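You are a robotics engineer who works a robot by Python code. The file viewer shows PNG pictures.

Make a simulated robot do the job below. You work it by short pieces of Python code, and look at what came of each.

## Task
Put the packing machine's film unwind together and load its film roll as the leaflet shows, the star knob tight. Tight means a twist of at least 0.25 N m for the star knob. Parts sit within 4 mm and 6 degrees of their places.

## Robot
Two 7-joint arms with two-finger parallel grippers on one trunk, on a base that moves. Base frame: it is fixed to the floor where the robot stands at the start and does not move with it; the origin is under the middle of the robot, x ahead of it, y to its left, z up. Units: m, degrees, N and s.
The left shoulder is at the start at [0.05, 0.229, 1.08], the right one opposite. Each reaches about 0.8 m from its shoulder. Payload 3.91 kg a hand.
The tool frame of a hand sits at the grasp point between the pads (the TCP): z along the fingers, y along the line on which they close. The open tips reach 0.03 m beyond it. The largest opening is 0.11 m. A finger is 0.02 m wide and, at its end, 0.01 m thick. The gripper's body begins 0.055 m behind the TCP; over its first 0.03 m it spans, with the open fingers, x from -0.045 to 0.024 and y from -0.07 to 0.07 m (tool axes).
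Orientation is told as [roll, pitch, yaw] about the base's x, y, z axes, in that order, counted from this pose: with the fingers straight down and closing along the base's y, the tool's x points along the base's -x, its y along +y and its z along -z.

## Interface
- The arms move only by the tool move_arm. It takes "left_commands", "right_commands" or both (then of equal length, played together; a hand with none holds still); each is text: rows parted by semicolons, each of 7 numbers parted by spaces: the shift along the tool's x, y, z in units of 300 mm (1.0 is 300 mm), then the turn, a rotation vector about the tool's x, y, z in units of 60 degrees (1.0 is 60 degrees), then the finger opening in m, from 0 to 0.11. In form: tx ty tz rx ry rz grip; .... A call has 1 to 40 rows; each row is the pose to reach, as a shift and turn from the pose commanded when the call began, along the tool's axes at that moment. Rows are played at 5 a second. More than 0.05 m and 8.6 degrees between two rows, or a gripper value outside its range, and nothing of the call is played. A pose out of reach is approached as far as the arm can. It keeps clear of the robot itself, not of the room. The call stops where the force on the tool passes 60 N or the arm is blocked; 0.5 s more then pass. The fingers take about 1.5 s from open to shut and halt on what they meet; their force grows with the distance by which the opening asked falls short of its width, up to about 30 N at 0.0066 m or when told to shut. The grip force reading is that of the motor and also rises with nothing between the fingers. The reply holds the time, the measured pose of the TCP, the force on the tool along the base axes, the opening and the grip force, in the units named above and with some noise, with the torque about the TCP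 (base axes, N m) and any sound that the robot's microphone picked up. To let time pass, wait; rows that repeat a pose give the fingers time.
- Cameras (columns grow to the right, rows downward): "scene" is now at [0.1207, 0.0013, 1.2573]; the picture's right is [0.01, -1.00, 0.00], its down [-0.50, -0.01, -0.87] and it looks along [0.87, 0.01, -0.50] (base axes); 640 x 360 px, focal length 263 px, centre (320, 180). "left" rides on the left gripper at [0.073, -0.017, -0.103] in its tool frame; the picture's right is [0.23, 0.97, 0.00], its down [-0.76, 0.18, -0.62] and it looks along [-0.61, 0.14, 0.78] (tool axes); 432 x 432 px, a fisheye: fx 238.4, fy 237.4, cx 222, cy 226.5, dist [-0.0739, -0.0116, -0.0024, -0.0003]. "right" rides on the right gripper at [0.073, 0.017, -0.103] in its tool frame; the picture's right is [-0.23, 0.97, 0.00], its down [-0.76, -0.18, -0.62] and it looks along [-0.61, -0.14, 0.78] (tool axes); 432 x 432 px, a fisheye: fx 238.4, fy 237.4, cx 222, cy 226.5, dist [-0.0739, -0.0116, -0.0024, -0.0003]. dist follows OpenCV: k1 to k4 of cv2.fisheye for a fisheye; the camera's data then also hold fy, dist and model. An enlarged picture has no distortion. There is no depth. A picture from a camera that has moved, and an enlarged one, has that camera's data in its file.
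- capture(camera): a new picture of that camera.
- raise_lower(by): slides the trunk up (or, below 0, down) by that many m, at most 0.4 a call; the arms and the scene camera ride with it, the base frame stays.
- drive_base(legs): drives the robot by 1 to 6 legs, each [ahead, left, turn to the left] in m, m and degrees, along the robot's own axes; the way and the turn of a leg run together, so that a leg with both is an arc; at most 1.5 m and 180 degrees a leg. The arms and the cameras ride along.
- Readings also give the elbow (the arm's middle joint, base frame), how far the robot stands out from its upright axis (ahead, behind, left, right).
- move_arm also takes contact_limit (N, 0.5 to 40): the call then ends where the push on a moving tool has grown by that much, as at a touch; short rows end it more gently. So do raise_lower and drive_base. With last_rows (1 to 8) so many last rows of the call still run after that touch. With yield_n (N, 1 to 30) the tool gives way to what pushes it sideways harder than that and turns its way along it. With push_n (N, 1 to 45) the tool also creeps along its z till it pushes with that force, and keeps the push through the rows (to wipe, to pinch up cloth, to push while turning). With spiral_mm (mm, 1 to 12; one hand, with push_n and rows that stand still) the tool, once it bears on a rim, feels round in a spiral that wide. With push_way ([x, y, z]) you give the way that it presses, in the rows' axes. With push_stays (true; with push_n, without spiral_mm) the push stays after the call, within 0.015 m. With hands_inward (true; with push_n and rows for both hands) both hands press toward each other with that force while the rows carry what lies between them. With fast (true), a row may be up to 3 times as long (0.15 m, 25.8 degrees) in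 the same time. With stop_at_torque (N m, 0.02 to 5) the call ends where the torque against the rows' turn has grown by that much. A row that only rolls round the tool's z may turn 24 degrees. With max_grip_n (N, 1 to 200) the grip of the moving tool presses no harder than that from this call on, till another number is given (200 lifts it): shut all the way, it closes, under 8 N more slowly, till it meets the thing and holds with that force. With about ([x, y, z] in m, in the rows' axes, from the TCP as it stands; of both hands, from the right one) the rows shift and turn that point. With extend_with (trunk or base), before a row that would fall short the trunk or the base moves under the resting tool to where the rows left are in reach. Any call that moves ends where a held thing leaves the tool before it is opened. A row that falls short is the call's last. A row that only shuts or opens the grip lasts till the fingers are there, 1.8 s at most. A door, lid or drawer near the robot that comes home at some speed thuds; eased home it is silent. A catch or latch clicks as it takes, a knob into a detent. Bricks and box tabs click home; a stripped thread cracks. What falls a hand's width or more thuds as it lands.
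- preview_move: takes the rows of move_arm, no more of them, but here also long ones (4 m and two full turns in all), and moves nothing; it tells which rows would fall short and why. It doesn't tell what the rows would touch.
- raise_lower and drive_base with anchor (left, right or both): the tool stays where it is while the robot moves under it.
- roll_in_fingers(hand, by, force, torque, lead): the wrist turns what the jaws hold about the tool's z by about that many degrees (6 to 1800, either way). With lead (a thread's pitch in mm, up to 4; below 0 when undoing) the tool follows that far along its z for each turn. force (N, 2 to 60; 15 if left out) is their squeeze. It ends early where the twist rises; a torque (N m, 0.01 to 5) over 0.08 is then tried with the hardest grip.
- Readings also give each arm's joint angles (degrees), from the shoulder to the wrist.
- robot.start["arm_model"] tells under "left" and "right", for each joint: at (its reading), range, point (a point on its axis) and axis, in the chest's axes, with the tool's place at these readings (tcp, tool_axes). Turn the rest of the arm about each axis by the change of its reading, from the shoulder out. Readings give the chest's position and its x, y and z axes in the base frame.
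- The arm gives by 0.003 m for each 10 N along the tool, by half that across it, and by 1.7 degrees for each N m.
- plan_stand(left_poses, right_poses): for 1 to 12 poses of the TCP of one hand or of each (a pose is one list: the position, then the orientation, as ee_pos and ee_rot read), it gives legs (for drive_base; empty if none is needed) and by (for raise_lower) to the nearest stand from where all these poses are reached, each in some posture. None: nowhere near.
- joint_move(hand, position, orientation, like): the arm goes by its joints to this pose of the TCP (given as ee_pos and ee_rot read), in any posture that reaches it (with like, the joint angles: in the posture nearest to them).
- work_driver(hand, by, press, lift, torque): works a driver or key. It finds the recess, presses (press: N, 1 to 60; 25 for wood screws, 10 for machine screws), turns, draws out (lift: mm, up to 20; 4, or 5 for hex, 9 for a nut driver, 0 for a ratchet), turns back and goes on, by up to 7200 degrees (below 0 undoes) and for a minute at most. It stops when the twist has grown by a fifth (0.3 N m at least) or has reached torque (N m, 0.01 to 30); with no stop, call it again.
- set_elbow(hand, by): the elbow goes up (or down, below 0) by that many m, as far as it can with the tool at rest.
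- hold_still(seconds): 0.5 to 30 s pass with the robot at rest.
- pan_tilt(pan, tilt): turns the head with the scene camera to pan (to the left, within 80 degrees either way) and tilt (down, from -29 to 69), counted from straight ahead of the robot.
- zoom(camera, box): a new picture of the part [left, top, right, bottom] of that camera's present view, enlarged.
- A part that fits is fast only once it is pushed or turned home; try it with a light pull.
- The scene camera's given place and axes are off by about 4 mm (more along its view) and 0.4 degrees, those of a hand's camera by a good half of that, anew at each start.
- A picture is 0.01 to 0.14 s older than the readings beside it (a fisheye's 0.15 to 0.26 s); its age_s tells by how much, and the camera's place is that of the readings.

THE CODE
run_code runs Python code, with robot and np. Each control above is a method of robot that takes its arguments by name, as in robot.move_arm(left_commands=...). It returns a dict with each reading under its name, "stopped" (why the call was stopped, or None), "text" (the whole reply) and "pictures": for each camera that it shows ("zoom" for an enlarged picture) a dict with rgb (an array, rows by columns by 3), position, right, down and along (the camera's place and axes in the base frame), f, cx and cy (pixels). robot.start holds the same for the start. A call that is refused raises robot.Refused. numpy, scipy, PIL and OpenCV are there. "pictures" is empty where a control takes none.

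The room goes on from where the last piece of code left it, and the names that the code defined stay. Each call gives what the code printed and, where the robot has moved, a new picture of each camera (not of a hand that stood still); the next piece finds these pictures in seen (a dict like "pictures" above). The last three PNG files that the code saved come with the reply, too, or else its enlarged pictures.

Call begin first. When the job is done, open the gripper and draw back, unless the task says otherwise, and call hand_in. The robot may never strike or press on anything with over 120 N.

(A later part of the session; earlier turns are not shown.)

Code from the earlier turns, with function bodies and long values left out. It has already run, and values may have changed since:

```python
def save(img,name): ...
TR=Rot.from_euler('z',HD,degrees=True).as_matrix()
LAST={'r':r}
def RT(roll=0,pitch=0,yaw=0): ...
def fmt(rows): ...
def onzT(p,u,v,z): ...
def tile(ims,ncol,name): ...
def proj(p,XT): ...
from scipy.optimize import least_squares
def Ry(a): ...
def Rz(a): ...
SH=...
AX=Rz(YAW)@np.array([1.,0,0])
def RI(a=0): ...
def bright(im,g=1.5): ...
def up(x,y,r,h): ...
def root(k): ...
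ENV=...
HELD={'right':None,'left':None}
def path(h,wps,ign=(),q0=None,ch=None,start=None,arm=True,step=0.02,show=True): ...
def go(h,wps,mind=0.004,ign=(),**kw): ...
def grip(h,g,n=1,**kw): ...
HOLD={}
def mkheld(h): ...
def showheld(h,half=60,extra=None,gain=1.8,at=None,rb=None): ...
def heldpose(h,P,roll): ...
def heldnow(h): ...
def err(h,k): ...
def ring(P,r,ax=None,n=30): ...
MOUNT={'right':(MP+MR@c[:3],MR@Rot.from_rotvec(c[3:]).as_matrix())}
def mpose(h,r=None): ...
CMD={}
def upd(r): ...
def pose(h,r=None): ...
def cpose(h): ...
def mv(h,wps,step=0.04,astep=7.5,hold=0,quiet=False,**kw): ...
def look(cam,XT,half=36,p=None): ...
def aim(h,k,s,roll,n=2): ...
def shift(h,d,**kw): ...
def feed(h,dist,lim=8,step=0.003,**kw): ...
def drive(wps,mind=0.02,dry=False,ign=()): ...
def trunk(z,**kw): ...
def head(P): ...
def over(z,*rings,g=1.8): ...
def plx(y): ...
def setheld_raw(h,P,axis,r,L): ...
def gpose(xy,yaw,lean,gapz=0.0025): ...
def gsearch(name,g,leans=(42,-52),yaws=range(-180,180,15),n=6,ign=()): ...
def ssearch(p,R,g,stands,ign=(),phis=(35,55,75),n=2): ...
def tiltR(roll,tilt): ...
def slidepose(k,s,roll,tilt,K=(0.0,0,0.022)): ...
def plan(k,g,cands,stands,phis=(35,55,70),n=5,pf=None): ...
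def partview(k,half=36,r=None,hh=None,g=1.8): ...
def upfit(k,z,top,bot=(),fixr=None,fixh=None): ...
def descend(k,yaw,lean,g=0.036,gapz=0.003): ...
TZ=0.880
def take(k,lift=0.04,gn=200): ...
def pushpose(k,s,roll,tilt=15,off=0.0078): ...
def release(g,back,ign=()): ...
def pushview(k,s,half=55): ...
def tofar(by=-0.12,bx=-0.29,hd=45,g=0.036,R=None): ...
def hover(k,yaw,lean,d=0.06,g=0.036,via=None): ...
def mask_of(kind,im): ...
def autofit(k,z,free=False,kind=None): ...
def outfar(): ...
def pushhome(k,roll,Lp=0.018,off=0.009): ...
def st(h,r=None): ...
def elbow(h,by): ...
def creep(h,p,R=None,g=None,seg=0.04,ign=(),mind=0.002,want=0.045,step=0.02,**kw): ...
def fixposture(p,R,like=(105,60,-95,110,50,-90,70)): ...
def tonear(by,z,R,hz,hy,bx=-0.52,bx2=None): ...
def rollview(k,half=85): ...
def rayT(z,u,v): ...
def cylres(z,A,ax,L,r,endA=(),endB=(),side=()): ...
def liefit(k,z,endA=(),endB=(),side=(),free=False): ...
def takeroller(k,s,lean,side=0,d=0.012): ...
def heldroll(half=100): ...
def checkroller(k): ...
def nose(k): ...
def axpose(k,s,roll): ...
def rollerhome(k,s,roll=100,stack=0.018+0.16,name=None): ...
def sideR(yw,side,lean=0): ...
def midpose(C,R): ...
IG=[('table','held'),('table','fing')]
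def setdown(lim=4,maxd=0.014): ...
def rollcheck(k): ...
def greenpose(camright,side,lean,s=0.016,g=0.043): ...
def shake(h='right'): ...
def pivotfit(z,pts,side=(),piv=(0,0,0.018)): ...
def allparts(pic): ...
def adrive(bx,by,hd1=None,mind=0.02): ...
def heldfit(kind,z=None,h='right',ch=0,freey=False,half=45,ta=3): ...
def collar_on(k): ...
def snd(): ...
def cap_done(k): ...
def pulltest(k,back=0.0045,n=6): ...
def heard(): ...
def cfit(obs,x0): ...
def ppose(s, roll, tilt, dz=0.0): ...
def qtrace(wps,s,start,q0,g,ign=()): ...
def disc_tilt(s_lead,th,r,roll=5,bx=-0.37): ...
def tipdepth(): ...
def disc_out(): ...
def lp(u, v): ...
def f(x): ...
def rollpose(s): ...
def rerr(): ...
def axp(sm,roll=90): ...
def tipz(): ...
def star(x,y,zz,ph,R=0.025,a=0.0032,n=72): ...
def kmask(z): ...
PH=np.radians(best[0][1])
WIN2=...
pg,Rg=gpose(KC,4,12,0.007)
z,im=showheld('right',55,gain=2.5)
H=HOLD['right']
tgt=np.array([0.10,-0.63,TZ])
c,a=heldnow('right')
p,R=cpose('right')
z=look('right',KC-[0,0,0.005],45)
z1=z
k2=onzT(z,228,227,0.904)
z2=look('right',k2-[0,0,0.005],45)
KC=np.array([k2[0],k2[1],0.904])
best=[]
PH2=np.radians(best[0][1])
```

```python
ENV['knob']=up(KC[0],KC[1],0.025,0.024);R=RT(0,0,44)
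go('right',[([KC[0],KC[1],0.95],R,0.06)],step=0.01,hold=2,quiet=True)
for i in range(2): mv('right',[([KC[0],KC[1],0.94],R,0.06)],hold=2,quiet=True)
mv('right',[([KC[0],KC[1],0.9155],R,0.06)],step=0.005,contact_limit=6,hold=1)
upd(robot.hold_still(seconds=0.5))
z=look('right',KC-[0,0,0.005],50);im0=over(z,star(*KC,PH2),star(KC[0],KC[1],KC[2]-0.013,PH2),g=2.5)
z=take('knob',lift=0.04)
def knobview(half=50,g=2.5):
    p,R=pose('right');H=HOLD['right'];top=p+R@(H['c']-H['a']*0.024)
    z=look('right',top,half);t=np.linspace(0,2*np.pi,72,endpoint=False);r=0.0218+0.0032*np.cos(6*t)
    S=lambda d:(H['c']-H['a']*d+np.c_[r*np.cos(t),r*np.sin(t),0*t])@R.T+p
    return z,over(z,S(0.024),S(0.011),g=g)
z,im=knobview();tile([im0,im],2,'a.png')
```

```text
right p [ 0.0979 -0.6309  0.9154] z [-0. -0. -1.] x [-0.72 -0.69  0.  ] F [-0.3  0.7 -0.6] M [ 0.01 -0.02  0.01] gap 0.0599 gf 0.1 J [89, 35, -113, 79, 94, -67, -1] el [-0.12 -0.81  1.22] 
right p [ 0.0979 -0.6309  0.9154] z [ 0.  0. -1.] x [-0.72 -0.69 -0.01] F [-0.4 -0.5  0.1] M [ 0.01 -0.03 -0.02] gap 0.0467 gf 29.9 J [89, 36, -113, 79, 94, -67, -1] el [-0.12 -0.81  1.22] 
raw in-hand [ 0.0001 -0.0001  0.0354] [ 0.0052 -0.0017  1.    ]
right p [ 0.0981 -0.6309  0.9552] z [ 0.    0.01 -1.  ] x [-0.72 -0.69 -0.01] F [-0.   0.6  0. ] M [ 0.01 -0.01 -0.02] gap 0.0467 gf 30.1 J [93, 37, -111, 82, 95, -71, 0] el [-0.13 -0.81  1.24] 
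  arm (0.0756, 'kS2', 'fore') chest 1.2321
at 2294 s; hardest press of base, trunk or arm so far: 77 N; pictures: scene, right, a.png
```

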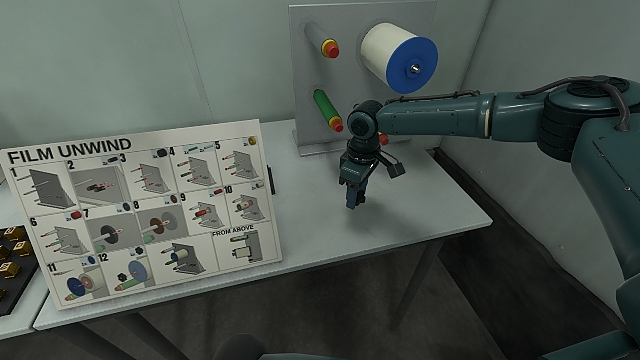

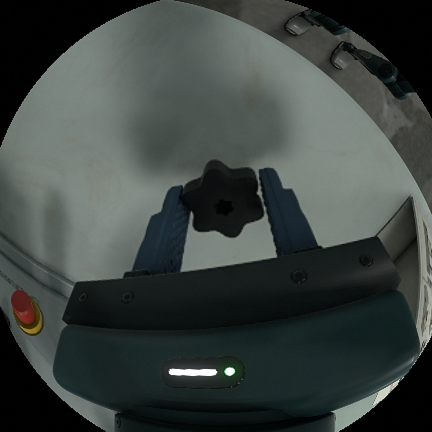

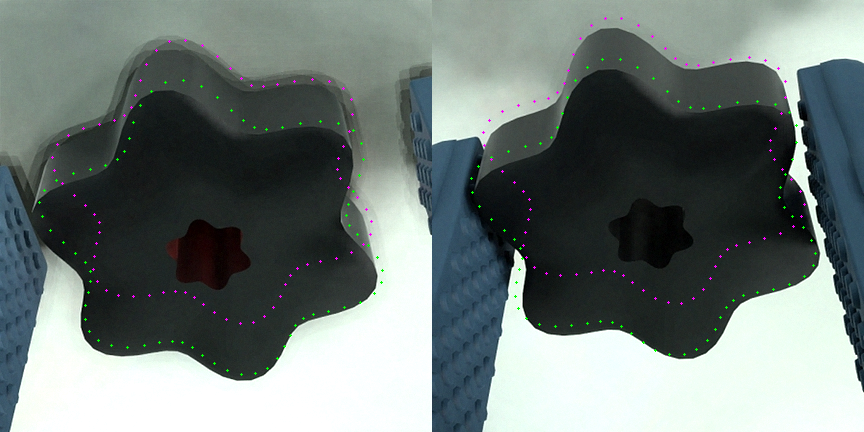

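```python
def pix_on_toolplane(z,u,v,zt):
    p,R=pose('right')
    s=least_squares(lambda x:proj(z,(p+R@np.array([x[0],x[1],zt]))[None])[0]-[u,v],[0,0],x_scale=0.001);return s.x
xy=pix_on_toolplane(z,218.5,233,0.0114);print(xy)
HOLD['right']['c']=np.array([xy[0],0,0.0354]);HOLD['right']['a']=np.array([0,0,1.]);mkheld('right')
shake()
go('right',[([0.07,-0.65,1.03],Ry(60)@RI(75)),([0.08,-0.66,1.12],Ry(30)@RI(90)),([0.09,-0.66,1.17],RI(90))],step=0.02,astep=5,quiet=True)
trunk(1.283)
drive([(-0.46,-0.53,0)])
head([0.2,-0.78,1.17])
go('right',[heldpose('right',SH['SP']-AX*0.04,90)],step=0.012,hold=2)
aim('right','SP',-0.025,90)
z,im=knobview();zs=look('scene',SH['SP'],30)
tile([im,over(zs,ring(SH['SP'],0.005),ring(heldnow('right')[0],0.014),g=1.5)[:,104:536]],2,'a.png')
print([l for l in LAST['r']['text'].split('\n') if 'allow' in l])
```

```text
[-0.0017  0.0001]
right p [ 0.0981 -0.6307  0.955 ] z [ 0.    0.01 -1.  ] x [-0.72 -0.69 -0.01] F [ 0.5 -0.2  0.2] M [0.02 0.01 0.  ] gap 0.0467 gf 30.0 J [94, 37, -112, 83, 96, -71, 0] el [-0.13 -0.81  1.24] 
chest z 1.2788 None
drive clearance (0.077, 'bin', 'legs')
base [-0.454 -0.533] 0.2 None
right p [ 0.1268 -0.7863  1.1899] z [1.   0.01 0.  ] x [ 0.01 -1.    0.  ] F [-0.3 -0.2 -0.5] M [-0.03 -0.    0.01] gap 0.0467 gf 30.2 J [92, 60, -110, 116, -18, -58, 20] el [-0.24 -1.02  1.28] 
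  SP: depth -25.3 mm, to plate 237.2; lateral y,z [-0.9  0.5] angle y,z [-0.25 -0.  ]
[]
at 2311 s; hardest press of base, trunk or arm so far: 77 N; pictures: scene, right, left, a.png
```

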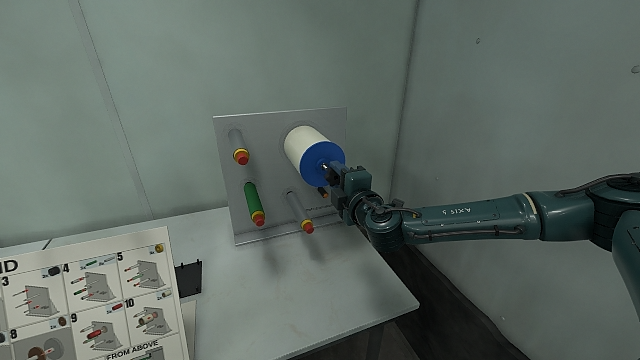

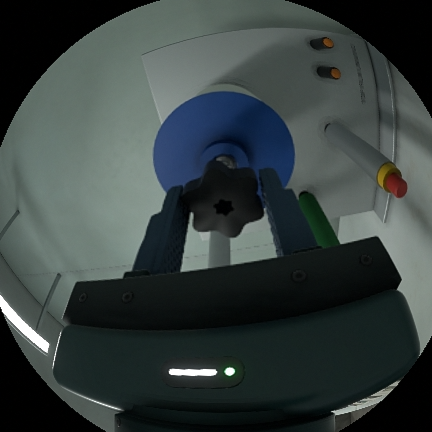

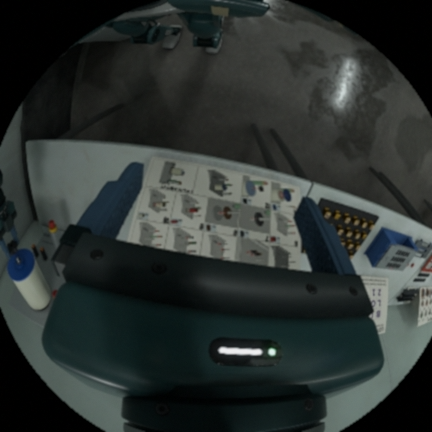

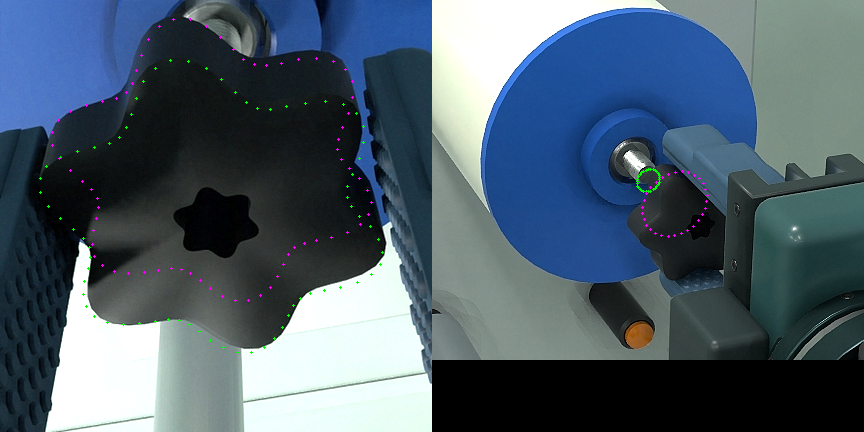

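```python
print([l for l in LAST['r']['text'].split('\n') if 'turn about' in l], [k for k in LAST['r'] if 'allow' in k])
SH['SP']=SH['SP']+[0,0,0.0005]
w=[heldpose('right',SH['SP']-AX*0.025,r) for r in (30,-30,-80)]
path('right',w)
go('right',w,astep=8,hold=2)
aim('right','SP',-0.025,-80)
p,R=pose('right');z=look('right',SH['SP'],40)
zs=look('scene',SH['SP'],30)
tile([over(z,ring(SH['SP'],0.005),ring(root('SP')-AX*0.196,0.02),g=1.8),over(zs,ring(SH['SP'],0.005),ring(heldnow('right')[0],0.014),g=1.5)[:,104:536]],2,'a.png')
print([l for l in LAST['r']['text'].split('\n') if 'turn about' in l])
```

```text
[] []
path 23 [(0.0289, ('SP', 'held'), 0), (0.0331, ('SP', 'fing'), 16), (0.0412, ('fhub', 'held'), 5)] ikerr 0 margin 2 q [ 118.1   45.8 -145.   113.2  -16.4  -63.2 -126.5]
right p [ 0.1402 -0.7865  1.1907] z [ 1.    0.01 -0.  ] x [-0.01  0.98  0.18] F [-0.1  0.6 -0.3] M [ 0.    0.04 -0.01] gap 0.0467 gf 29.6 J [103, 55, -124, 113, -17, -59, -142] el [-0.22 -1.01  1.31] 
  SP: depth -25.2 mm, to plate 237.1; lateral y,z [-0.4  0.3] angle y,z [-0.28  0.2 ]
[]
at 2318 s; hardest press of base, trunk or arm so far: 77 N; pictures: scene, right, a.png
```

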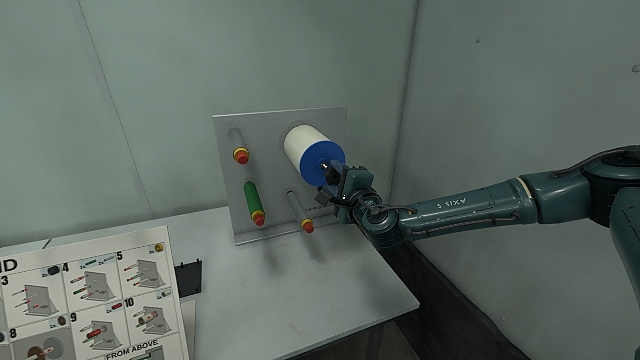

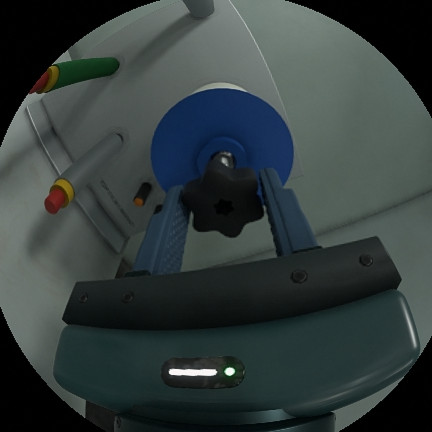

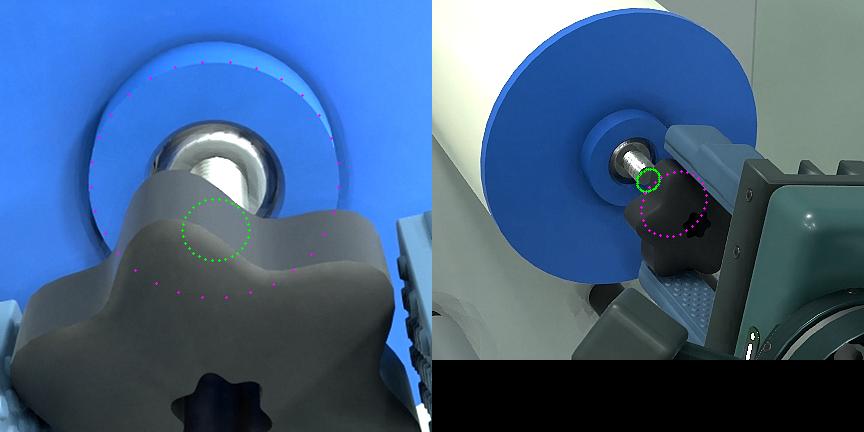

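```python
shift('right',[0,0.0004,0],quiet=True)
feed('right',0.019,5,0.002);err('right','SP')
feed('right',0.018,4,0.0006);err('right','SP')
upd(robot.hold_still(seconds=0.5))
z,im=knobview(45,3);zs=look('scene',SH['SP'],24)
tile([im,bright(zs['rgb'],1.6)[:,104:536]],2,'a.png');print(LAST['r']['text'][500:1100])
```

```text
right p [ 0.1596 -0.7855  1.1909] z [1. 0. 0.] x [-0.01  0.99  0.17] F [ 0.4 -0.1 -0.8] M [-0.    0.03  0.02] gap 0.0467 gf 30.2 J [103, 53, -123, 109, -17, -57, -141] el [-0.21 -0.99  1.31] 
  SP: depth -5.8 mm, to plate 217.7; lateral y,z [0.4 0.6] angle y,z [-0.28  0.2 ]
right p [ 0.1744 -0.7865  1.1908] z [ 1.    0.01 -0.  ] x [-0.01  0.99  0.17] F [-0.5 -0.2 -0.4] M [-0.02 -0.11 -0.05] gap 0.0467 gf 30.0 J [102, 51, -122, 105, -17, -55, -140] el [-0.2  -0.99  1.31] stopped in row 30 (right hand): the force on the tool changed by as much as was asked; the commanded pose now 
  SP: depth 8.9 mm, to plate 203.0; lateral y,z [-0.6  0.3] angle y,z [-0.13 -0.1 ]
.02, -0.09, -0.05]
right_finger_gap: 0.0467
right_finger_force: 30.0
right_joint angles: [102.0, 51.3, -122.4, 105.2, -16.6, -55.0, -140.3]
right_elbow: [1.1852, -1.0158, 1.3115]
trunk travel left (down, up): [-0.5, 0.003]
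robot x, y, heading: [0.6958, -0.8318, 41.0]
stands out: [0.661, 0.295, 0.555, 0.533]
chest position: [0.6916, -0.8337, 1.2788]
chest axes: [[0.7545, 0.6563, 0.0], [-0.6563, 0.7545, 0.0001], [0.0, -0.0001, 1.0]]
head pan, tilt: [-20.9, 27.2]
hardest press of base, trunk or arm so far: 77 N
stops so far: 2
at 2328 s; hardest press of base, trunk or arm so far: 77 N; pictures: scene, right, a.png
```

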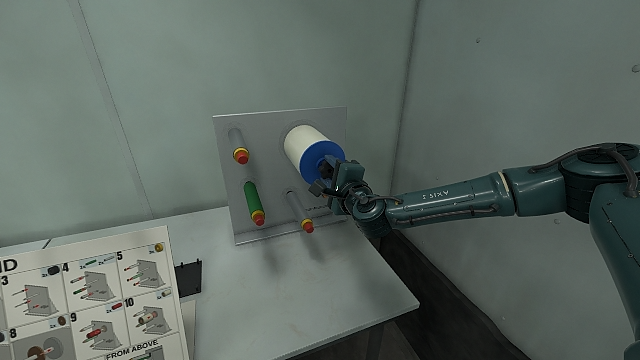

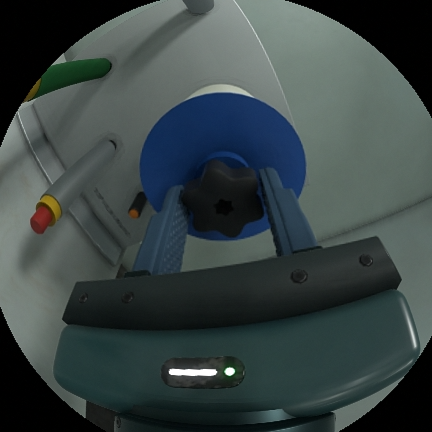

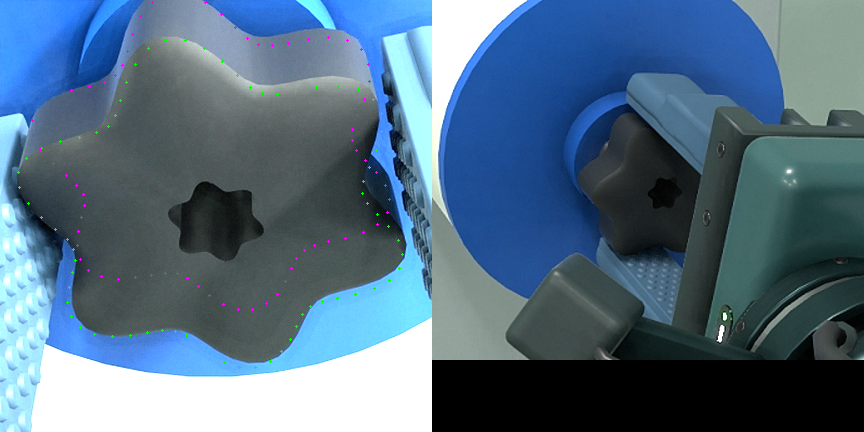

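```python
def meanpos(n=3):
    P=[]
    for i in range(n):
        upd(robot.hold_still(seconds=0.5));P.append(mpose('right')[0])
    return np.mean(P,0)
def turn(deg,about=(0,0,0),g=0.0,step=8,**kw):
    n=int(np.ceil(abs(deg)/step));rows=[[0,0,0,0,0,deg*(i+1)/n/60,g] for i in range(n)]
    CMD.clear();r=upd(robot.move_arm(right_commands=fmt(rows),about=[float(a) for a in about],**kw));st('right');print(r['stopped'],heard());return r
cx=HOLD['right']['c'][0]
rows=[[0,0,0,0,0,296*(i+1)/37/60,0] for i in range(37)]
print(robot.preview_move(right_commands=fmt(rows))['text'][:400])
r=turn(296,about=(cx,0,0),push_n=5,stop_at_torque=0.2)
err('right','SP');print(r['text'][:300])
```

```text
every row is in reach
right p [ 0.1758 -0.7879  1.1887] z [ 1.    0.01 -0.  ] x [-0.01  0.59 -0.81] F [-5.9  0.1 -1. ] M [-0.02 -0.02 -0.02] gap 0.0467 gf 29.9 J [29, 27, -17, 105, -4, -40, 70] el [-0.25 -0.89  1.05] 
None []
  SP: depth 10.3 mm, to plate 201.6; lateral y,z [-1.2 -0.1] angle y,z [ 0.27 -0.06]
clock: 2335.4
left_ee_pos: [0.7334, -0.467, 1.3507]
left_ee_rot: [-0.3, -0.8, 41.2]
left_ft_force: [0.0, 1.0, 0.2]
left_moment: [-0.01, -0.02, -0.02]
left_finger_gap: 0.11
left_finger_force: 0.0
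left_joint angles: [136.0, 61.8, -85.6, 119.5, -46.2, 115.0, -111.0]
left_elbow: [0.4914, -0.3584, 1.398]
at 2335 s; hardest press of base, trunk or arm so far: 77 N; pictures: scene, right
```

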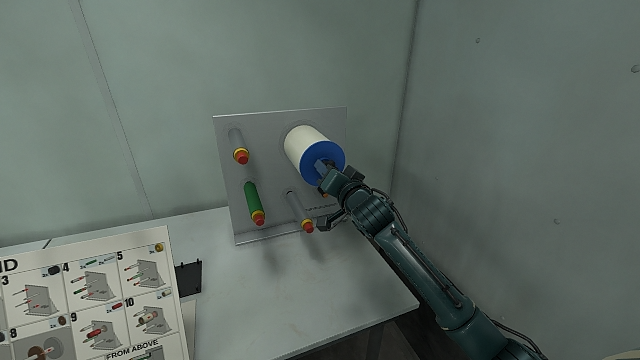

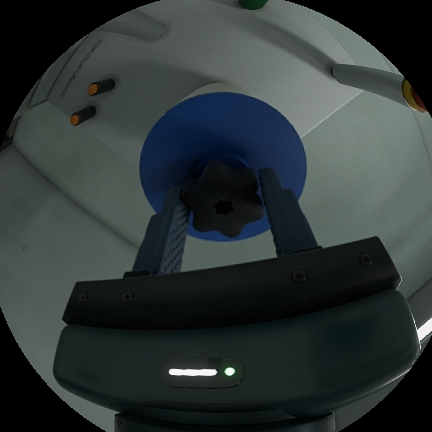

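```python
f=pulltest('SP',0.002,6)
print(f)
if f>3:
    CMD.clear();p,R=cpose('right');mv('right',[(p+AX*0.0012,R)],hold=2)
```

```text
right p [ 0.1748 -0.7879  1.1887] z [ 1.    0.01 -0.  ] x [-0.01  0.59 -0.81] F [-3.9 -0.3 -0.1] M [-0.03 -0.04  0.04] gap 0.0467 gf 29.8 J [29, 27, -17, 105, -4, -40, 70] el [-0.25 -0.89  1.04] 
  F [-0.5  0.5  0.2] x 0.1758
  F [ 4.2 -0.6  0.3] x 0.1758
4.2280495895235655
right p [ 0.1764 -0.7879  1.1887] z [ 1.    0.01 -0.  ] x [-0.01  0.59 -0.81] F [ 0.5 -1.   2.2] M [ 0.   -0.03  0.05] gap 0.0467 gf 29.7 J [29, 27, -17, 105, -4, -40, 70] el [-0.26 -0.89  1.04]
at 2339 s; hardest press of base, trunk or arm so far: 77 N; pictures: scene
```

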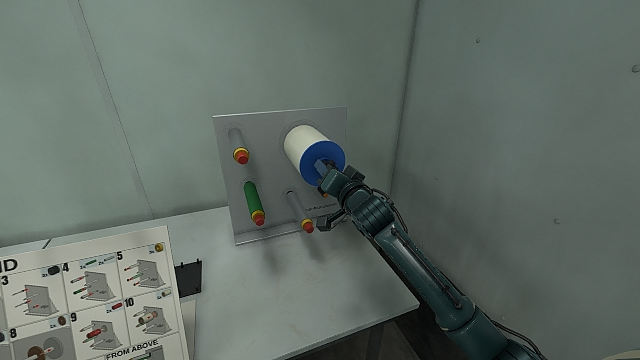

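```python
grip('right',0.062);HELD['right']=None;CMD.clear()
p0,R0k=cpose('right')
def kp(roll,s=0.0103): return SH['SP']+AX*(s-0.0354),RI(roll)
w=[kp(r) for r in (216,150,96)]
mv('right',w,astep=8,hold=2)
for i in range(2): mv('right',[kp(96)],hold=2,quiet=True)
upd(robot.hold_still(seconds=0.5))
HOLD['right']['c']=np.array([0,0,0.0354])
z,im=knobview(45,2.5);save(im,'a.png');st('right')
```

```text
right p [ 0.1764 -0.7879  1.1887] z [ 1.    0.01 -0.  ] x [-0.01  0.59 -0.81] F [-0.4  1.  -0.3] M [-0.01  0.02  0.02] gap 0.0619 gf 0.0 J [28, 26, -17, 105, -4, -40, 70] el [-0.26 -0.89  1.04] 
right p [ 0.1762 -0.788   1.1905] z [ 1.    0.01 -0.  ] x [ 0.01 -0.99 -0.1 ] F [-0.5 -0.1 -1. ] M [-0.04  0.02  0.  ] gap 0.0619 gf 0.1 J [53, 52, -59, 105, -14, -46, -3] el [-0.24 -0.99  1.17] 
right p [ 0.1757 -0.7876  1.1905] z [ 1.    0.01 -0.01] x [ 0.01 -0.99 -0.1 ] F [ 0.6 -1.  -0.6] M [ 0.   -0.04 -0.02] gap 0.0619 gf 0.0 J [53, 52, -59, 105, -14, -46, -3] el [-0.24 -0.99  1.17]
at 2346 s; hardest press of base, trunk or arm so far: 77 N; pictures: scene, right, a.png
```

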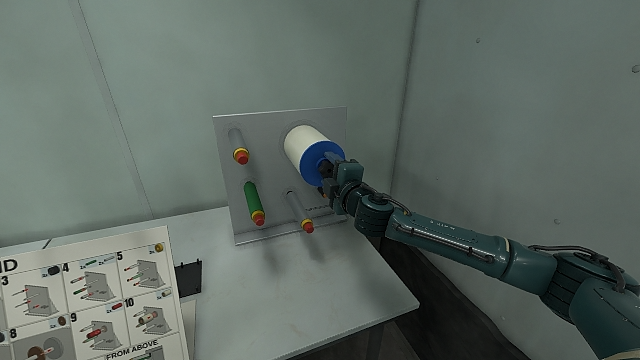

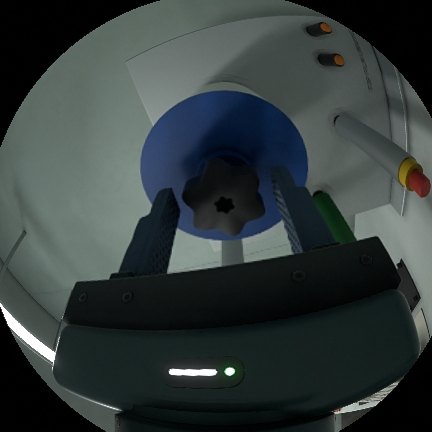

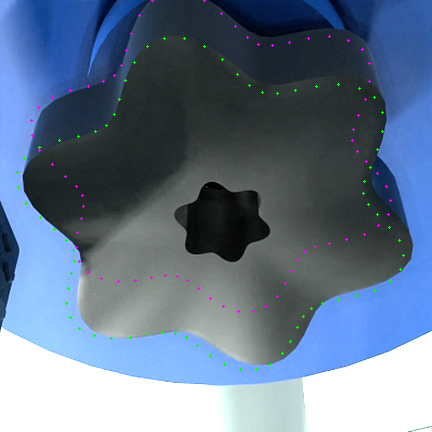

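```python
xy=pix_on_toolplane(z,222,222,0.0114);print(xy)
p,R=cpose('right');mv('right',[(p+R@np.array([xy[0]*0.5,xy[1],0]),R)],hold=2,quiet=True)
elbow('right',0.08)
CMD.clear()
r=upd(robot.roll_in_fingers(hand='right',by=720,force=20,torque=0.4,lead=1.5));st('right')
print([l for l in r['text'].split('\n') if not l.startswith(('left_','right_','chest','head','stands','trunk','robot x'))])
err('right','SP')
upd(robot.hold_still(seconds=0.5))
z,im=knobview(45,2.5);zs=look('scene',SH['SP'],24)
tile([im,bright(zs['rgb'],1.6)[:,104:536]],2,'a.png')
```

```text
[-0.0002  0.0009]
right p [ 0.1757 -0.7874  1.1894] z [1.   0.01 0.01] x [ 0.01 -0.99 -0.1 ] F [ 0.2 -0.3 -0.5] M [-0.01  0.01 -0.02] gap 0.0619 gf 0.1 J [78, 56, -91, 105, -18, -50, 18] el [-0.22 -1.    1.24] 
right p [ 0.1775 -0.7879  1.1906] z [ 1.    0.01 -0.  ] x [-0.01  1.    0.08] F [ 1.   0.5 -1.3] M [ 0.01 -0.01  0.  ] gap 0.0708 gf 0.1 J [26, 4, 2, 104, 6, -40, 92] el [-0.26 -0.78  1.01] 
    ['fingers rolled: 720.0', 'strokes: 5']
['clock: 2391.8', 'hardest press of base, trunk or arm so far: 77 N', 'stops so far: 2', 'fingers rolled: 720.0', 'strokes: 5']
  SP: depth 12.1 mm, to plate 199.8; lateral y,z [-0.2  0.4] angle y,z [ 0.16 -0.1 ]
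at 2392 s; hardest press of base, trunk or arm so far: 77 N; pictures: scene, right, a.png
```

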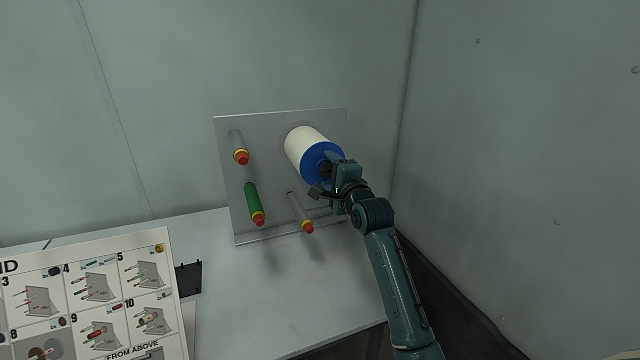

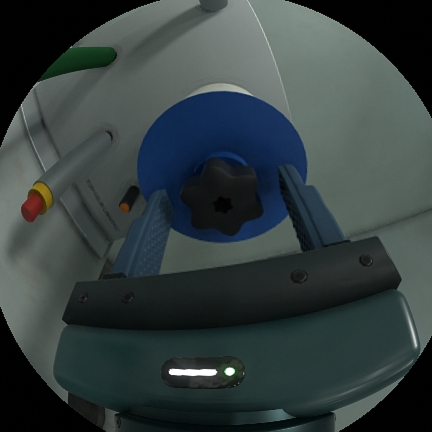

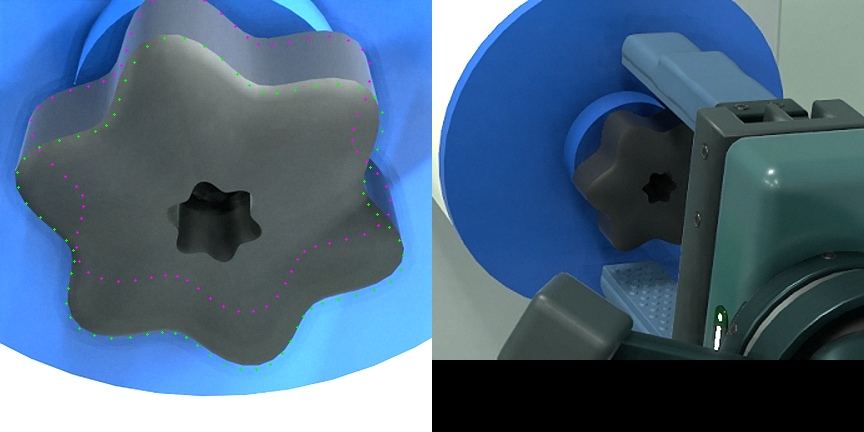

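```python
turn(-180,g=0.066)
elbow('right',0.12)
CMD.clear()
r=upd(robot.roll_in_fingers(hand='right',by=1440,force=20,torque=0.4,lead=1.5));st('right')
print([l for l in r['text'].split('\n') if not l.startswith(('left_','right_','chest','head','stands','trunk','robot x'))])
err('right','SP')
upd(robot.hold_still(seconds=0.5))
z,im=knobview(45,2.5);zs=look('scene',SH['SP'],24)
tile([im,bright(zs['rgb'],1.6)[:,104:536]],2,'a.png')
```

```text
right p [ 0.1777 -0.788   1.1908] z [1. 0. 0.] x [ 0.   -1.   -0.08] F [0.2 0.9 0. ] M [ 0.02  0.04 -0.02] gap 0.0658 gf 0.0 J [52, 51, -58, 104, -16, -46, -4] el [-0.24 -0.99  1.16] 
None []
right p [ 0.1776 -0.7881  1.1911] z [1.   0.   0.01] x [ 0.   -1.   -0.08] F [ 1.  -0.6  0.3] M [-0.01 -0.    0.03] gap 0.0658 gf 0.0 J [90, 54, -108, 104, -18, -53, 27] el [-0.21 -1.    1.28] 
right p [ 0.1788 -0.7875  1.1907] z [1.   0.01 0.  ] x [ 0.   -0.34 -0.94] F [ 0.1 -0.8  0.3] M [0.01 0.   0.01] gap 0.0709 gf 0.1 J [48, 49, -52, 103, -16, -44, 57] el [-0.24 -0.98  1.15] the twist at the wrist rose to the torque asked for
    ['fingers rolled: 453.0', 'strokes: 5', 'stopped: the twist at the wrist rose to the torque asked for']
['clock: 2437.5', 'hardest press of base, trunk or arm so far: 77 N', 'stops so far: 2', 'fingers rolled: 453.0', 'strokes: 5', 'stopped: the twist at the wrist rose to the torque asked for']
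  SP: depth 13.3 mm, to plate 198.6; lateral y,z [-0.   0.6] angle y,z [-0.13  0.14]
at 2438 s; hardest press of base, trunk or arm so far: 77 N; pictures: scene, right, left, a.png
```

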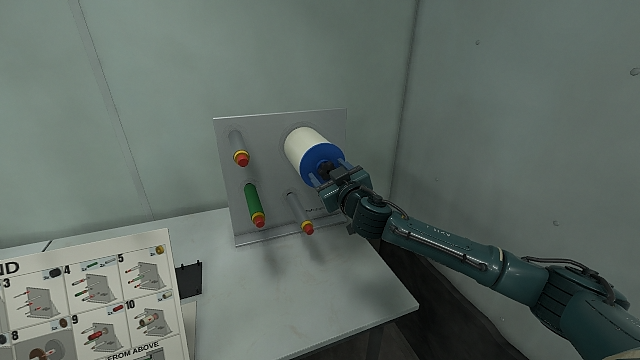

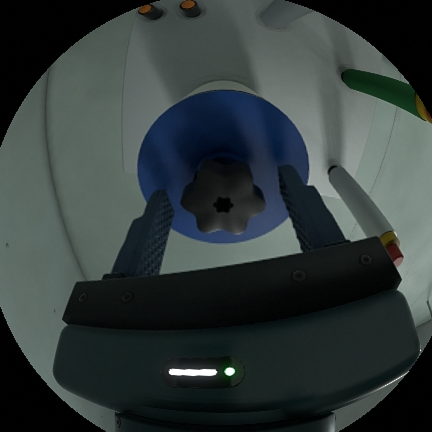

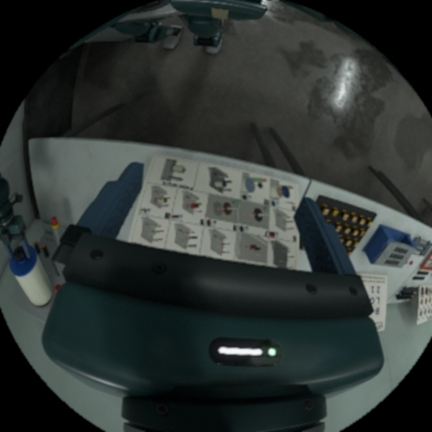

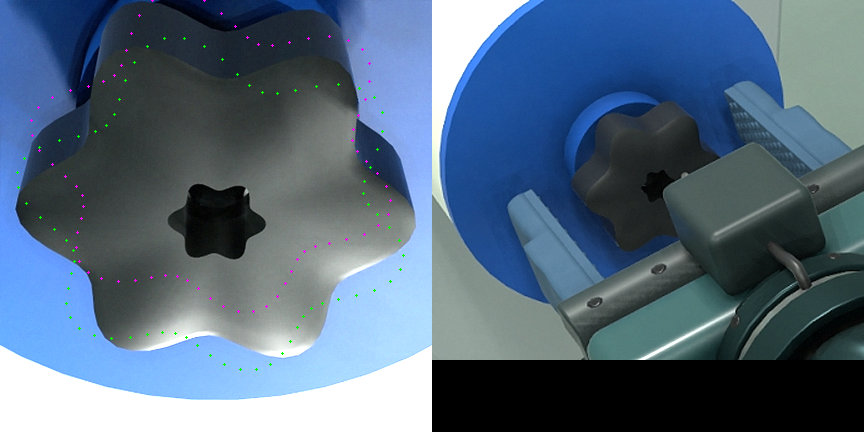

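```python
turn(-14,g=0.062)
upd(robot.hold_still(seconds=0.5));z,im0=knobview(45,2.5)
grip('right',0.0,max_grip_n=200)
def Mx():
    r=upd(robot.hold_still(seconds=1));M=TR.T@np.array(r['right_moment']);F=TR.T@np.array(r['right_ft_force']);R=mpose('right')[1]
    roll=np.degrees(np.arctan2(-R[1,0],R[2,0]));print('  twist',round(float(M@AX),3),'F',F.round(1),'roll',round(roll,2));return float(M@AX)
m0=Mx()
for i in range(12):
    CMD.clear();upd(robot.move_arm(right_commands=fmt([[0,0,0,0,0,0.5/60,0]]*2)))
    m=Mx()
    if heard(): print(heard())
    if abs(m-m0)>0.42: break
z,im=knobview(45,2.5);tile([im0,im],2,'a.png')
```

```text
right p [ 0.1789 -0.7875  1.1907] z [1.   0.01 0.  ] x [ 0.01 -0.56 -0.83] F [-0.1 -0.2 -0.2] M [ 0.01 -0.01 -0.01] gap 0.062 gf 0.0 J [51, 50, -56, 103, -16, -45, 46] el [-0.24 -0.99  1.16] 
None []
right p [ 0.1789 -0.7874  1.1906] z [1.   0.01 0.  ] x [ 0.01 -0.56 -0.83] F [ 0.4 -0.5 -0.7] M [ 0.01 -0.05  0.08] gap 0.0468 gf 29.7 J [51, 50, -56, 103, -16, -45, 46] el [-0.24 -0.99  1.16] 
  twist -0.022 F [-0.8 -0.3 -0.6] roll 145.7
  twist -0.212 F [-0.1  0.2  1.1] roll 145.8
  twist -0.213 F [-0.6  0.7 -0.4] roll 146.1
  twist -0.209 F [ 0.7 -0.2  0. ] roll 146.8
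  twist -0.239 F [-0.1 -0.9  0.4] roll 147.4
  twist -0.221 F [ 0.5 -0.7 -0.4] roll 147.7
  twist -0.279 F [ 2.2 -1.3  1.8] roll 148.4
  twist -0.184 F [-0.4 -0.9  0.5] roll 148.6
  twist -0.226 F [-1.   0.4  0.7] roll 149.3
  twist -0.322 F [-0.8 -1.   0.7] roll 149.8
  twist -0.179 F [ 0.  -0.3 -0.3] roll 150.2
  twist -0.267 F [-0.7 -0.6  0.2] roll 150.8
  twist -0.238 F [-0.1  1.3  0.5] roll 151.1
at 2460 s; hardest press of base, trunk or arm so far: 77 N; pictures: scene, right, a.png
```

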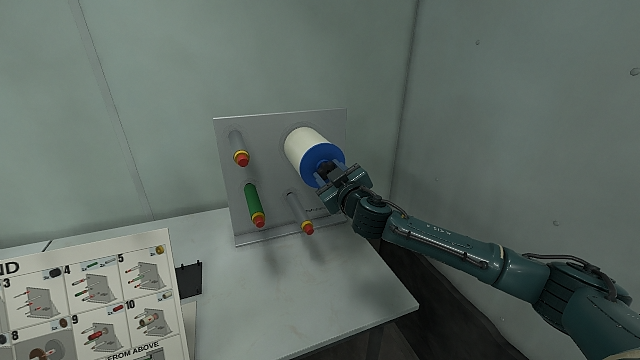

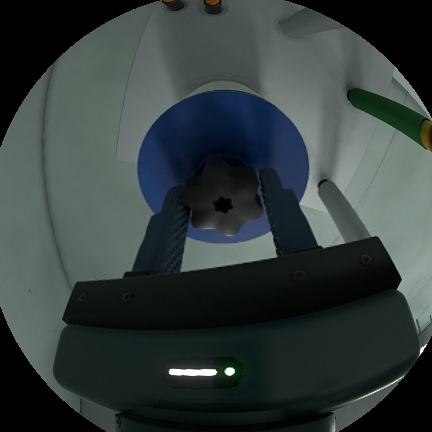

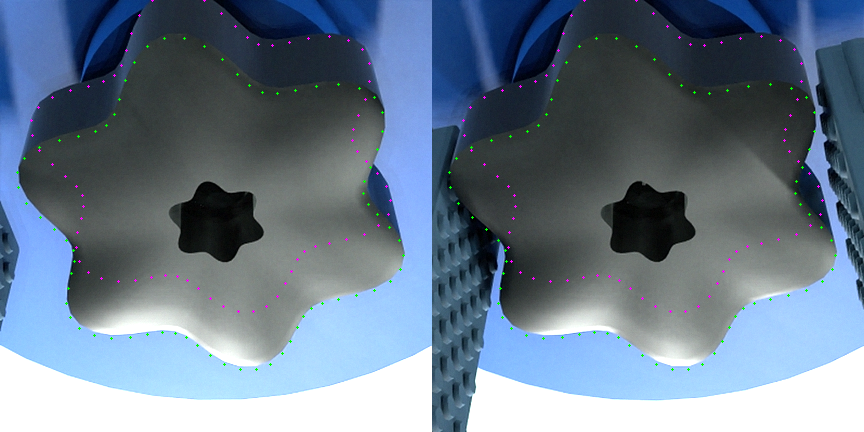

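```python
for i in range(20):
    CMD.clear();r=upd(robot.move_arm(right_commands=fmt([[0,0,0,0,0,1.0/60,0],[0,0,0,0,0,2.0/60,0]])));md=(TR.T@np.array(r['right_moment']))@AX
    print(round(md,2),end='')
    m=Mx()
    if heard(): print(heard());break
    if abs(m)>0.48: break
z,im=knobview(45,2.5);save(im,'a.png');err('right','SP')
```

```text
-0.45  twist -0.284 F [0.4 0.  0.3] roll 153.4
-0.47  twist -0.275 F [1.1 0.1 2.8] roll 155.21
-0.48  twist -0.24 F [ 0.4 -0.5 -0.3] roll 157.3
-0.51  twist -0.287 F [-0.1 -0.2  0.5] roll 159.3
-0.52  twist -0.306 F [0.6 0.2 0.7] roll 161.3
-0.55  twist -0.349 F [-1.  -0.5 -0.9] roll 163.2
-0.45  twist -0.272 F [ 2.7 -0.6 -0.1] roll 165.11
-0.56  twist -0.364 F [ 2.9 -0.6  1.1] roll 167.0
-0.51  twist -0.357 F [ 2.8 -0.6  0.2] roll 169.11
-0.59  twist -0.379 F [-0.3 -0.9  0.4] roll 171.4
-0.56  twist -0.375 F [ 2.3 -0.8  0.6] roll 173.11
-0.58  twist -0.357 F [-0.1 -0.3 -0.2] roll 175.0
-0.59  twist -0.346 F [0.5 0.4 0.8] roll 177.23
-0.52  twist -0.345 F [ 0.4 -0.2  1.1] roll 179.22
-0.33  twist -0.225 F [ 1.7 -0.3  0.4] roll -178.64
-0.46  twist -0.327 F [ 0.3 -0.3  1. ] roll -176.72
-0.42  twist -0.277 F [ 0.3 -0.9  1.7] roll -174.61
-0.32  twist -0.203 F [-0.3 -1.7  1.1] roll -172.61
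-0.32  twist -0.198 F [0.2 0.5 0.1] roll -170.8
-0.62  twist -0.369 F [-0.6  0.7  0.7] roll -168.9
  SP: depth 13.4 mm, to plate 198.5; lateral y,z [0.  0.3] angle y,z [-0.18  0.27]
at 2494 s; hardest press of base, trunk or arm so far: 77 N; pictures: scene, right, a.png
```

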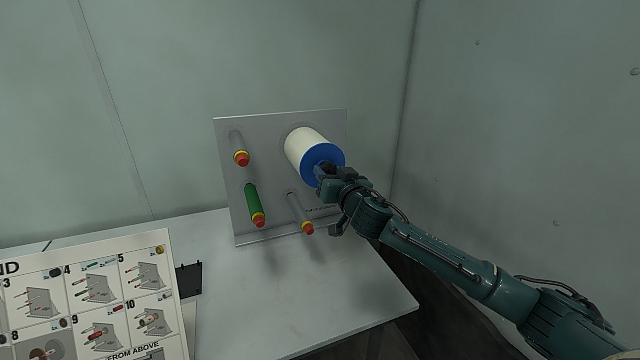

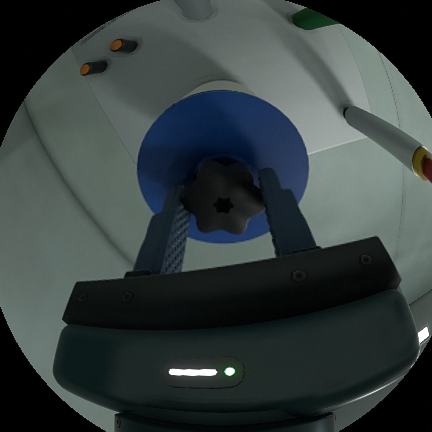

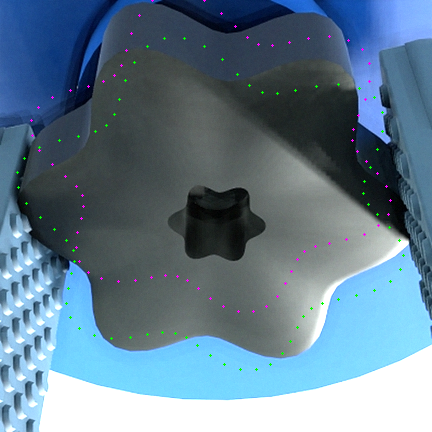

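```python
grip('right',0.07);CMD.clear()
ENV['kn']=('cyl',root('SP')-AX*0.222,root('SP')-AX*0.196,0.025)
p,R=cpose('right');mv('right',[(p-AX*0.06,R)],step=0.012,hold=2,quiet=True)
p,R=cpose('right');go('right',[(p,RI(140)),(p,RI(90))],astep=8,hold=2,quiet=True)
elbow('right',0.08)
# camera to the right of the spindle end, looking across it
best=None
Rv=Rz(35)@RI(90)
pv=SH['SP']+np.array([-0.035,-0.135,0.0])
w=[(SH['SP']+[-0.10,-0.10,0],Rz(15)@RI(90),0.11),(pv,Rv,0.11)]
d,bad,q=path('right',w)
cam=pv+Rv@MOUNT['right'][0];print(cam)
if d>0.02 and bad<0.003:
    go('right',w,step=0.02,astep=5,hold=2);upd(robot.hold_still(seconds=0.5))
    z=look('right',root('SP')-AX*0.195,40);z2=look('right',root('SP')-AX*0.10,100)
    tile([over(z,ring(root('SP')-AX*0.196,0.02),ring(root('SP')-AX*0.180,0.0625),g=1.6),bright(z2['rgb'],1.4)],2,'a.png')
```

```text
right p [ 0.1788 -0.7875  1.1906] z [ 1.    0.01 -0.  ] x [-0.    0.21 -0.98] F [0.1 1.1 0.2] M [-0.01 -0.01  0.02] gap 0.0697 gf 0.0 J [40, 44, -40, 104, -13, -42, 78] el [-0.24 -0.96  1.12] 
right p [ 0.1195 -0.7882  1.1905] z [1.   0.01 0.  ] x [ 0.01 -1.   -0.  ] F [-0.1  0.2 -0.4] M [-0.01 -0.02  0.  ] gap 0.0697 gf 0.1 J [90, 61, -109, 117, -20, -59, 20] el [-0.24 -1.02  1.28] 
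path 10 [(0.0539, ('kn', 'fing'), 0), (0.0706, ('SP', 'fing'), 0), (0.0737, ('flg', 'fing'), 9)] ikerr 0 margin 18 q [ 103.8   66.  -129.2   75.4 -132.6  -38.1  139. ]
[ 0.1249 -1.0417  1.1734]
right p [ 0.1657 -0.9221  1.1905] z [0.81 0.58 0.  ] x [ 0.58 -0.81  0.  ] F [-0.2  0.1 -0.2] M [-0.    0.01  0.03] gap 0.1098 gf 0.0 J [97, 68, -119, 75, -140, -36, 143] el [-0.27 -1.04  1.29]
at 2504 s; hardest press of base, trunk or arm so far: 77 N; pictures: scene, right, a.png
```

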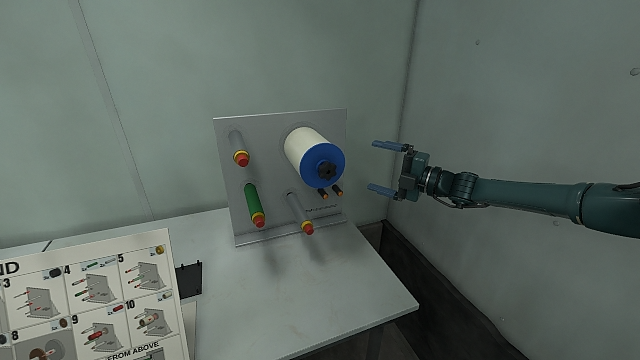

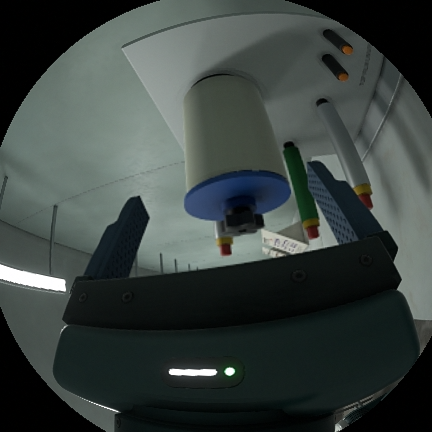

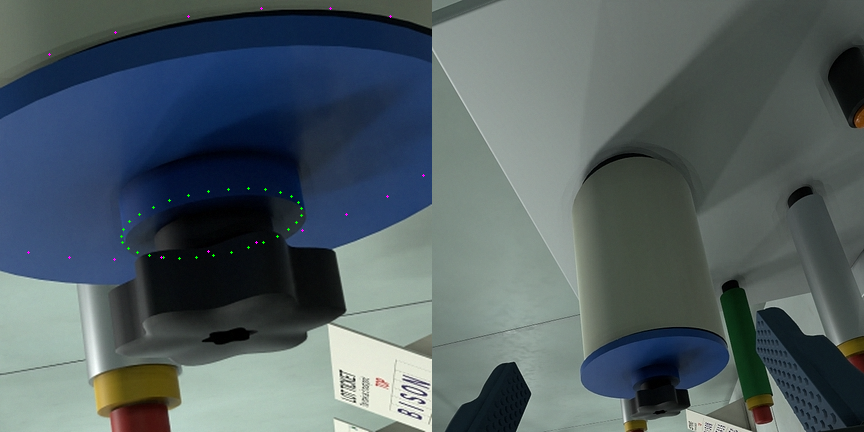

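```python
w=[(pv+[0.075,-0.005,0],Rv,0.11)]
d,bad,q=path('right',w)
if d>0.02 and bad<0.003:
    go('right',w,step=0.015,hold=2);upd(robot.hold_still(seconds=0.5))
    z=look('right',root('SP')-AX*0.195,42);z2=look('right',root('SP')-AX*0.02,42);z3=look('right',[0.39,-0.86,1.01],42)
    tile([bright(z['rgb'],2),bright(z2['rgb'],2),bright(z3['rgb'],1.8)],3,'a.png')
```

```text
path 4 [(0.0623, ('flg', 'fing'), 1), (0.0653, ('film', 'fing'), 1), (0.0878, ('mand', 'fing'), 1)] ikerr 0 margin 20 q [  92.    50.7 -119.4   48.3 -139.1  -45.2  151.9]
right p [ 0.2404 -0.9272  1.1899] z [0.81 0.58 0.  ] x [ 0.58 -0.81  0.  ] F [0.6 0.7 0.1] M [ 0.01  0.   -0.02] gap 0.1098 gf 0.0 J [92, 50, -120, 48, -139, -46, 152] el [-0.2  -0.99  1.28]
at 2507 s; hardest press of base, trunk or arm so far: 77 N; pictures: scene, right, a.png
```

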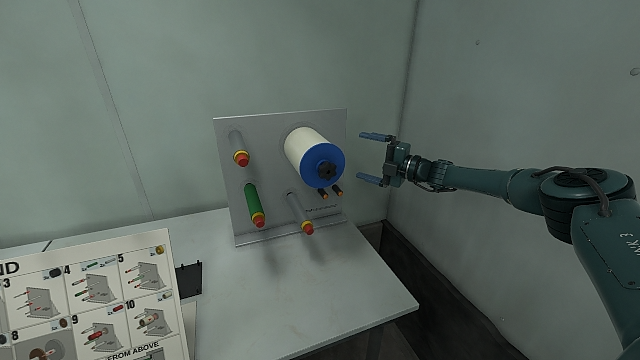

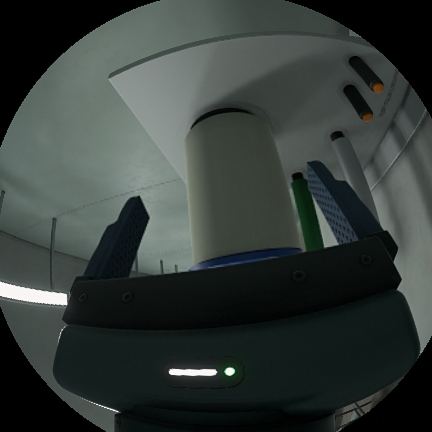

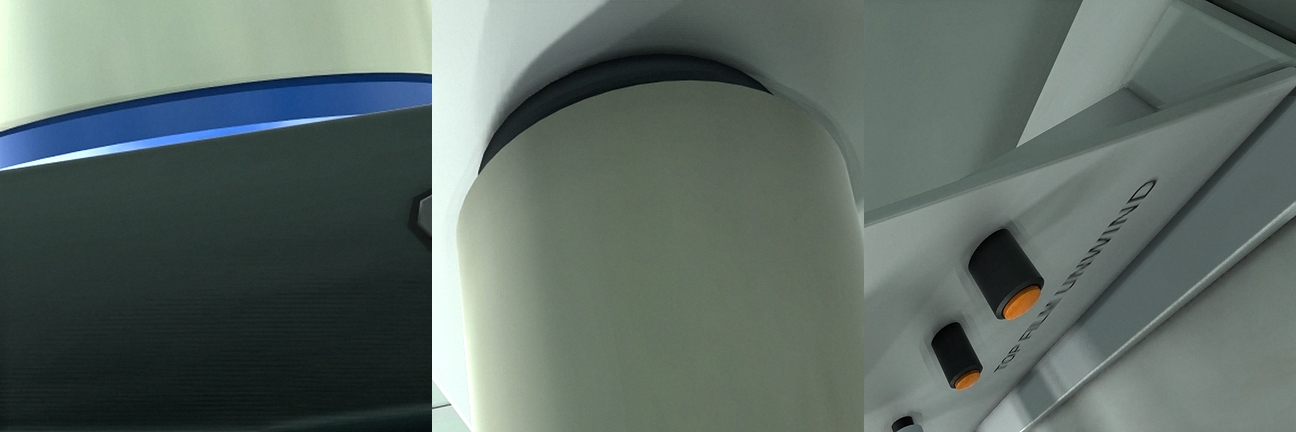

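```python
go('right',[(pv+[0.02,-0.005,0],Rv,0.11)],step=0.015,hold=2);upd(robot.hold_still(seconds=0.5))
z=look('right',root('SP')-AX*0.205,30)
im=over(z,ring(root('SP')-AX*0.1975,0.02,n=40),ring(root('SP')-AX*0.2215,0.005),g=2.4)
tile([bright(z['rgb'],2.6),im],2,'a.png')
```

```text
right p [ 0.1857 -0.9272  1.1899] z [0.82 0.58 0.  ] x [ 0.58 -0.82 -0.  ] F [ 0.7  0.7 -0.3] M [ 0.01  0.   -0.02] gap 0.1098 gf 0.1 J [96, 64, -119, 68, -139, -39, 145] el [-0.25 -1.03  1.29]
at 2508 s; hardest press of base, trunk or arm so far: 77 N; pictures: scene, right, a.png
```

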